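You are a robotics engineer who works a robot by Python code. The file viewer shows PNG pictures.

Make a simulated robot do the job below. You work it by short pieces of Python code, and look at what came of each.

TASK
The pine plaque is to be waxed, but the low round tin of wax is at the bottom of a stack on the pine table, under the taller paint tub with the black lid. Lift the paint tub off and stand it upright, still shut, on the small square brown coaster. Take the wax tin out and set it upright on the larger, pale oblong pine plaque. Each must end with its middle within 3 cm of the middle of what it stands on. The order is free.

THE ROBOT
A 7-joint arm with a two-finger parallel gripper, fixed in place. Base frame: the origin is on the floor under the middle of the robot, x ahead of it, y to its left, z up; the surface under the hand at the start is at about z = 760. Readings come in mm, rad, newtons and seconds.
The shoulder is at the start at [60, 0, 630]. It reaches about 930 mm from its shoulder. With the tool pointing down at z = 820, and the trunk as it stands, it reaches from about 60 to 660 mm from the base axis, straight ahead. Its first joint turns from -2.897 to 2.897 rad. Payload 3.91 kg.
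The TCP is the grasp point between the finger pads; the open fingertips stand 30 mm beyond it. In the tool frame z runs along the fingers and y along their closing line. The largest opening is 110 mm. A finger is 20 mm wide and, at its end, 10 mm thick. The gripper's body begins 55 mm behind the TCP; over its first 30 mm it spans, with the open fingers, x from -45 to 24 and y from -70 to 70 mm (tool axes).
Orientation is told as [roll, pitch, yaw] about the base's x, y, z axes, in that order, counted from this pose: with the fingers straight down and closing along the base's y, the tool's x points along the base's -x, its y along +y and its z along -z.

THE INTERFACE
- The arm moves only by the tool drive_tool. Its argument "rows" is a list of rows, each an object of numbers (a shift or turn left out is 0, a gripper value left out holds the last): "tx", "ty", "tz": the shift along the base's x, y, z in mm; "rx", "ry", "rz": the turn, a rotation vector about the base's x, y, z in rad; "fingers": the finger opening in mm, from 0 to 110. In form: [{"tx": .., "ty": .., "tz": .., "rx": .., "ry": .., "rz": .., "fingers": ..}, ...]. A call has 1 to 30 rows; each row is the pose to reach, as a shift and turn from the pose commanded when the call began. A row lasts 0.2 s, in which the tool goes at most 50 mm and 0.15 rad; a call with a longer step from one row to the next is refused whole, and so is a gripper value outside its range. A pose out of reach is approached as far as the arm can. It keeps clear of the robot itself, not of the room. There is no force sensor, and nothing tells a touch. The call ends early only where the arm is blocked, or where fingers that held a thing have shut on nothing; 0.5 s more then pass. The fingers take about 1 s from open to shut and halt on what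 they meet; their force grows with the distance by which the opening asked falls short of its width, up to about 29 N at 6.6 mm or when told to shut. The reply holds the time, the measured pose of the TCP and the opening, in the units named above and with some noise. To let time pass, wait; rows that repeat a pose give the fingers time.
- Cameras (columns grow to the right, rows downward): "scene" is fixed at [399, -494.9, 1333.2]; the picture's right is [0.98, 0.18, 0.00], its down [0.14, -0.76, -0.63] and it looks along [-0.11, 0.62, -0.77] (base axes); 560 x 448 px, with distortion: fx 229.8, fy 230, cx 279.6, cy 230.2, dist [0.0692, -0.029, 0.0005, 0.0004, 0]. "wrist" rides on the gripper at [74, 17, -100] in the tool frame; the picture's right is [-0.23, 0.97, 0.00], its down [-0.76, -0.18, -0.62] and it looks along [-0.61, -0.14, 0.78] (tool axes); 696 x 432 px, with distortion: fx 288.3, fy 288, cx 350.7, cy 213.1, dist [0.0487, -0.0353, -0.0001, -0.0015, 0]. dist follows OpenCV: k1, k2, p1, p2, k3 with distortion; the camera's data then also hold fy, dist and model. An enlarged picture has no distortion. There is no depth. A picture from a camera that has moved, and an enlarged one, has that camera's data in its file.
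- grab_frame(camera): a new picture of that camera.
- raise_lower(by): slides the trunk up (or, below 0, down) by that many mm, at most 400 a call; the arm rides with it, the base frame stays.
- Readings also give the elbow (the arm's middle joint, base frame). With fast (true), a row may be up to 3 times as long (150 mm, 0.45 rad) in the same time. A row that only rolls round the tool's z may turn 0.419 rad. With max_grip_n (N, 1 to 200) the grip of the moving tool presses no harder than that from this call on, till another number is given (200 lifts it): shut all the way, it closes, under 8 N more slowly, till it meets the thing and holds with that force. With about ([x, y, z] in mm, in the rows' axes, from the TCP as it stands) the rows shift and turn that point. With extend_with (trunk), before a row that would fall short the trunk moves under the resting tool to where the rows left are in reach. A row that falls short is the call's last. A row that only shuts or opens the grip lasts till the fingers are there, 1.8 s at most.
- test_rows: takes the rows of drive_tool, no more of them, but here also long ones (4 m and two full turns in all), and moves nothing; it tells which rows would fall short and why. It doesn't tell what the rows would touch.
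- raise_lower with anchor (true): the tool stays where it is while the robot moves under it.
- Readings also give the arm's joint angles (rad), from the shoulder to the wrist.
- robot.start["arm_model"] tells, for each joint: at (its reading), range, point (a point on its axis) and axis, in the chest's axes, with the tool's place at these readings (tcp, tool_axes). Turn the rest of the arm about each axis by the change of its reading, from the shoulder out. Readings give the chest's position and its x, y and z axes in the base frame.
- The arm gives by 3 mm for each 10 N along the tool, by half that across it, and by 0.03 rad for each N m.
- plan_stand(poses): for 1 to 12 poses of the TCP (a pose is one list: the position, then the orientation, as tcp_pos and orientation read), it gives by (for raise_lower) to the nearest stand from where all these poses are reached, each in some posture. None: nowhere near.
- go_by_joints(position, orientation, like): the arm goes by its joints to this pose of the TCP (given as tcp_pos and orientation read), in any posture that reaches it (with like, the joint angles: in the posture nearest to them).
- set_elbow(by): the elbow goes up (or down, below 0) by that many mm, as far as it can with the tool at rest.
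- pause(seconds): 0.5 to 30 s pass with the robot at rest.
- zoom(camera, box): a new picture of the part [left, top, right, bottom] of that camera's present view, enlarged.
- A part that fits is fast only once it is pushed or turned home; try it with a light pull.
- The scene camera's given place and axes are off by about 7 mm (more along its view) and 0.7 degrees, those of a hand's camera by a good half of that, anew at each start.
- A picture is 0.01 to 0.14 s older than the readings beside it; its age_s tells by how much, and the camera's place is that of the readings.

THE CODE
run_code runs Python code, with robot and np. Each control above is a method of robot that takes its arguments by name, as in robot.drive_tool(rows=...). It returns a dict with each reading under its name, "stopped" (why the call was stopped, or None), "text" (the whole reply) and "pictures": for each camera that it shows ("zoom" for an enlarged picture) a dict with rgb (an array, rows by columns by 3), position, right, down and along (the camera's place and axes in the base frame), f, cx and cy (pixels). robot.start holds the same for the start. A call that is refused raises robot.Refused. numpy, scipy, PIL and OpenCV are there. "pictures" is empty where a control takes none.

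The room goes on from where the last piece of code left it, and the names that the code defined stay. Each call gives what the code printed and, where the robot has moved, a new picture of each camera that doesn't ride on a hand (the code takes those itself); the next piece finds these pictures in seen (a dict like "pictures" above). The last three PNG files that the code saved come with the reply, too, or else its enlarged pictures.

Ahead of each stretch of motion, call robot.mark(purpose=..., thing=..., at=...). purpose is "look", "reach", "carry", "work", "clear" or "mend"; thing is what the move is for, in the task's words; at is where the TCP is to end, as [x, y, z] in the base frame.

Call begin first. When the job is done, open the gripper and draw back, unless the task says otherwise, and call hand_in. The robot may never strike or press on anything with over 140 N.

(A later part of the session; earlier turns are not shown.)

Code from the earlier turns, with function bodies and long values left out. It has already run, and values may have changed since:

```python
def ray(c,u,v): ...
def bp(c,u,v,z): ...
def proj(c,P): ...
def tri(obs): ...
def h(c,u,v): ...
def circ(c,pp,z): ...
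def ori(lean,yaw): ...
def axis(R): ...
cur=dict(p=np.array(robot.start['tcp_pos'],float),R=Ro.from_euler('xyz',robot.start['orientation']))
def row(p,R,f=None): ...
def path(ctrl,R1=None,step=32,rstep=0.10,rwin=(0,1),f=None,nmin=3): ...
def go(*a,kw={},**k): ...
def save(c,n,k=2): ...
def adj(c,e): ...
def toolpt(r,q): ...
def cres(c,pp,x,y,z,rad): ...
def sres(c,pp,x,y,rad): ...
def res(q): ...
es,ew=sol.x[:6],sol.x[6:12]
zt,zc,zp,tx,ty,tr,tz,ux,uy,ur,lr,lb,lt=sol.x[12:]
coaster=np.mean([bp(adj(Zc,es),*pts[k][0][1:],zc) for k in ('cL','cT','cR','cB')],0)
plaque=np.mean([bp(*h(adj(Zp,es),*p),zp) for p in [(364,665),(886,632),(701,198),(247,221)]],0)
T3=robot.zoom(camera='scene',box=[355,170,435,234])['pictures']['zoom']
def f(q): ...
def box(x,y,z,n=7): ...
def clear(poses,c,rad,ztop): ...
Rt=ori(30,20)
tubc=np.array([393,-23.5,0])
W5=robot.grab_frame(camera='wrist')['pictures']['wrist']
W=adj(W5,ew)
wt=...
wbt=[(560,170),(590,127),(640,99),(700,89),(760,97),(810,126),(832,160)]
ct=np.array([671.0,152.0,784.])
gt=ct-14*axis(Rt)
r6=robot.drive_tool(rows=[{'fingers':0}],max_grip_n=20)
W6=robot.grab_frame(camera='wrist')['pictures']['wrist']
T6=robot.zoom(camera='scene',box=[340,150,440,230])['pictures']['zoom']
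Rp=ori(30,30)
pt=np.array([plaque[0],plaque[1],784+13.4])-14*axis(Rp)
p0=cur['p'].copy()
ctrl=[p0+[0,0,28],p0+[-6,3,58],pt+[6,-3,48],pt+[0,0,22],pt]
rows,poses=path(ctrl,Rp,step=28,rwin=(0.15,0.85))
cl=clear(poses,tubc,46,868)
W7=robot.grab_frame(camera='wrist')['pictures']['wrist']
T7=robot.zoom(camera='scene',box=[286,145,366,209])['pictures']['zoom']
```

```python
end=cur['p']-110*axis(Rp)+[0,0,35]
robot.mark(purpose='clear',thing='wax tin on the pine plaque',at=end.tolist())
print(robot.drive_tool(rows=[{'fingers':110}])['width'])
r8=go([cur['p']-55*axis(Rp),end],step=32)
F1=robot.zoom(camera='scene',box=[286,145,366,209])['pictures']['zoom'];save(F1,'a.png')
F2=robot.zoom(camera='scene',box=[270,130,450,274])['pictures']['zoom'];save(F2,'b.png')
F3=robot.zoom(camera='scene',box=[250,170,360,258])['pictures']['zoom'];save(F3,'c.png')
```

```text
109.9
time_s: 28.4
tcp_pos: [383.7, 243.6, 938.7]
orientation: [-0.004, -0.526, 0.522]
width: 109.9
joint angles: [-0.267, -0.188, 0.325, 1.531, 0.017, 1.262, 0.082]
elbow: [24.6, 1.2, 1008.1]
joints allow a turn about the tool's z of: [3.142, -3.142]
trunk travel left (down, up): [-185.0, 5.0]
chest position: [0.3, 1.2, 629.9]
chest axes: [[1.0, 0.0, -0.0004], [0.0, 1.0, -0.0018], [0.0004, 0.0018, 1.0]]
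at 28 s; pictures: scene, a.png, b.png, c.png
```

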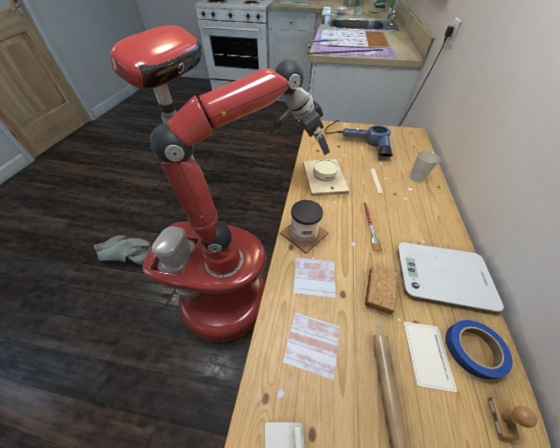

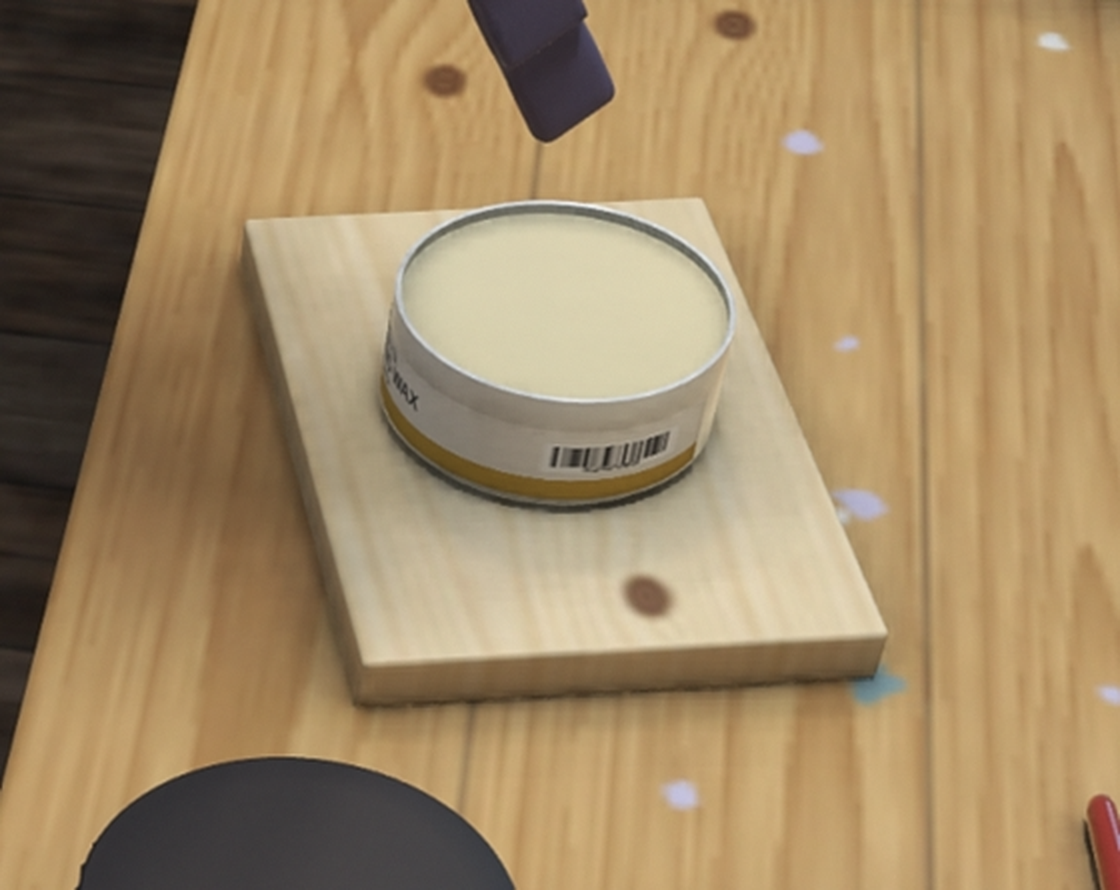

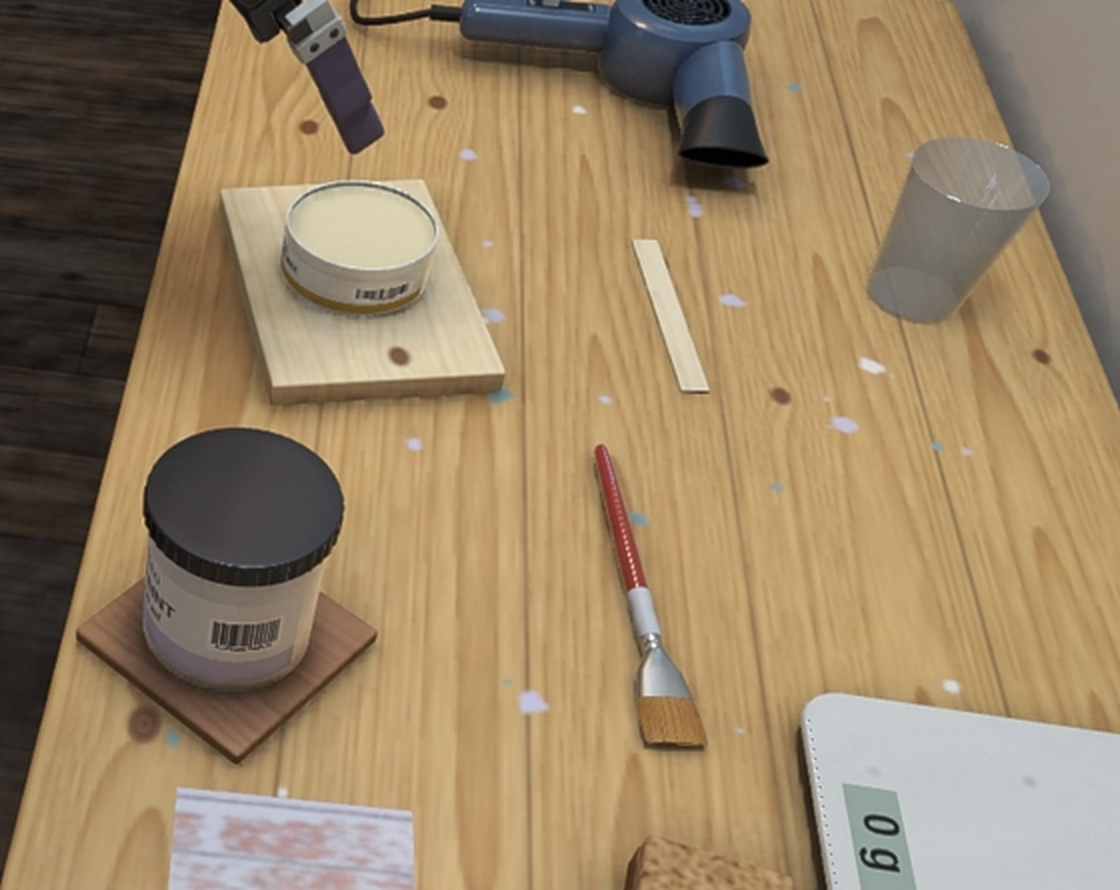

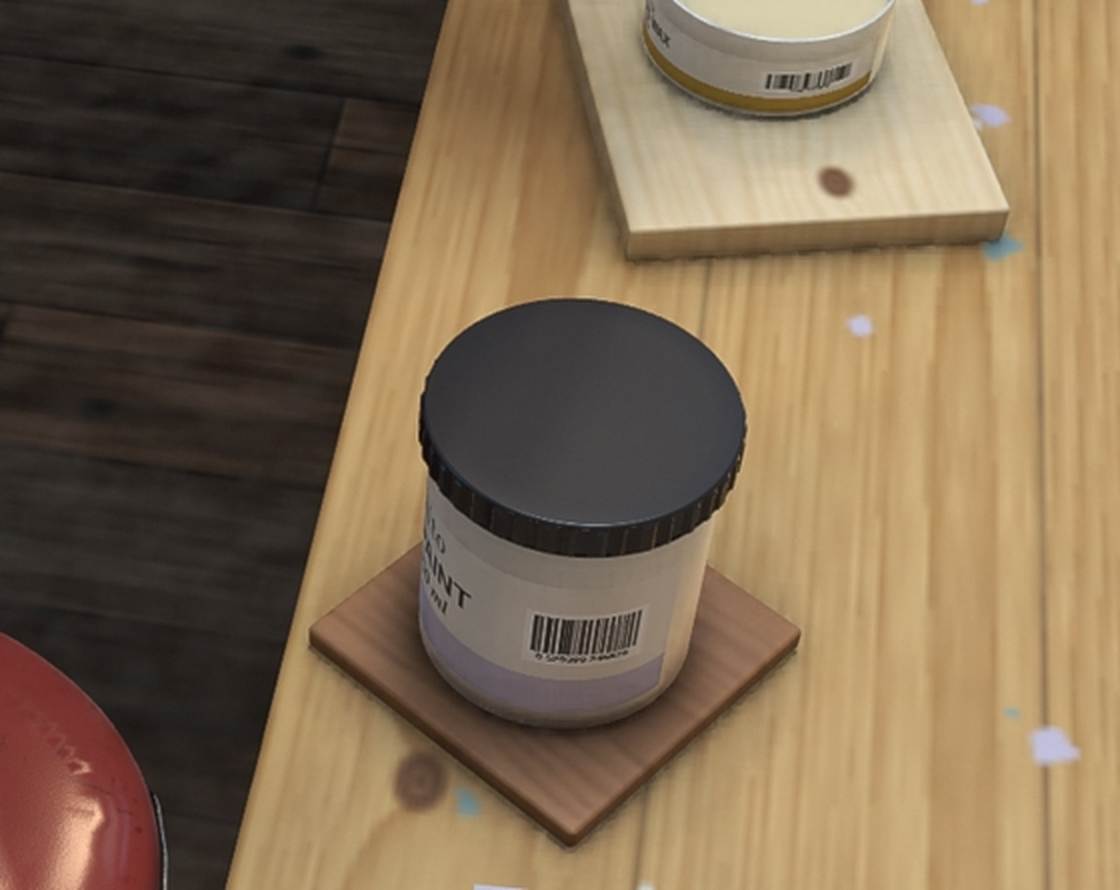

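```python
a=circ(adj(F1,es),[(381,400),(400,440),(460,484),(520,500),(570,504),(640,492),(693,462)],zp)[0]
b=circ(adj(F3,es),[(422,640),(445,682),(490,713),(555,727),(620,716),(665,686),(686,650)],zc)[0]
print(a,np.linalg.norm(a[:2]-plaque[:2]),b,np.linalg.norm(b[:2]-coaster[:2]))
```

```text
[437.  280.7  46.5] 6.564535131339959 [390.1 -18.9  42.5] 4.914475661921185
at 28 s; pictures: none, as the robot has not moved
```

Request:
hand_in()

```text
Handed in.
```

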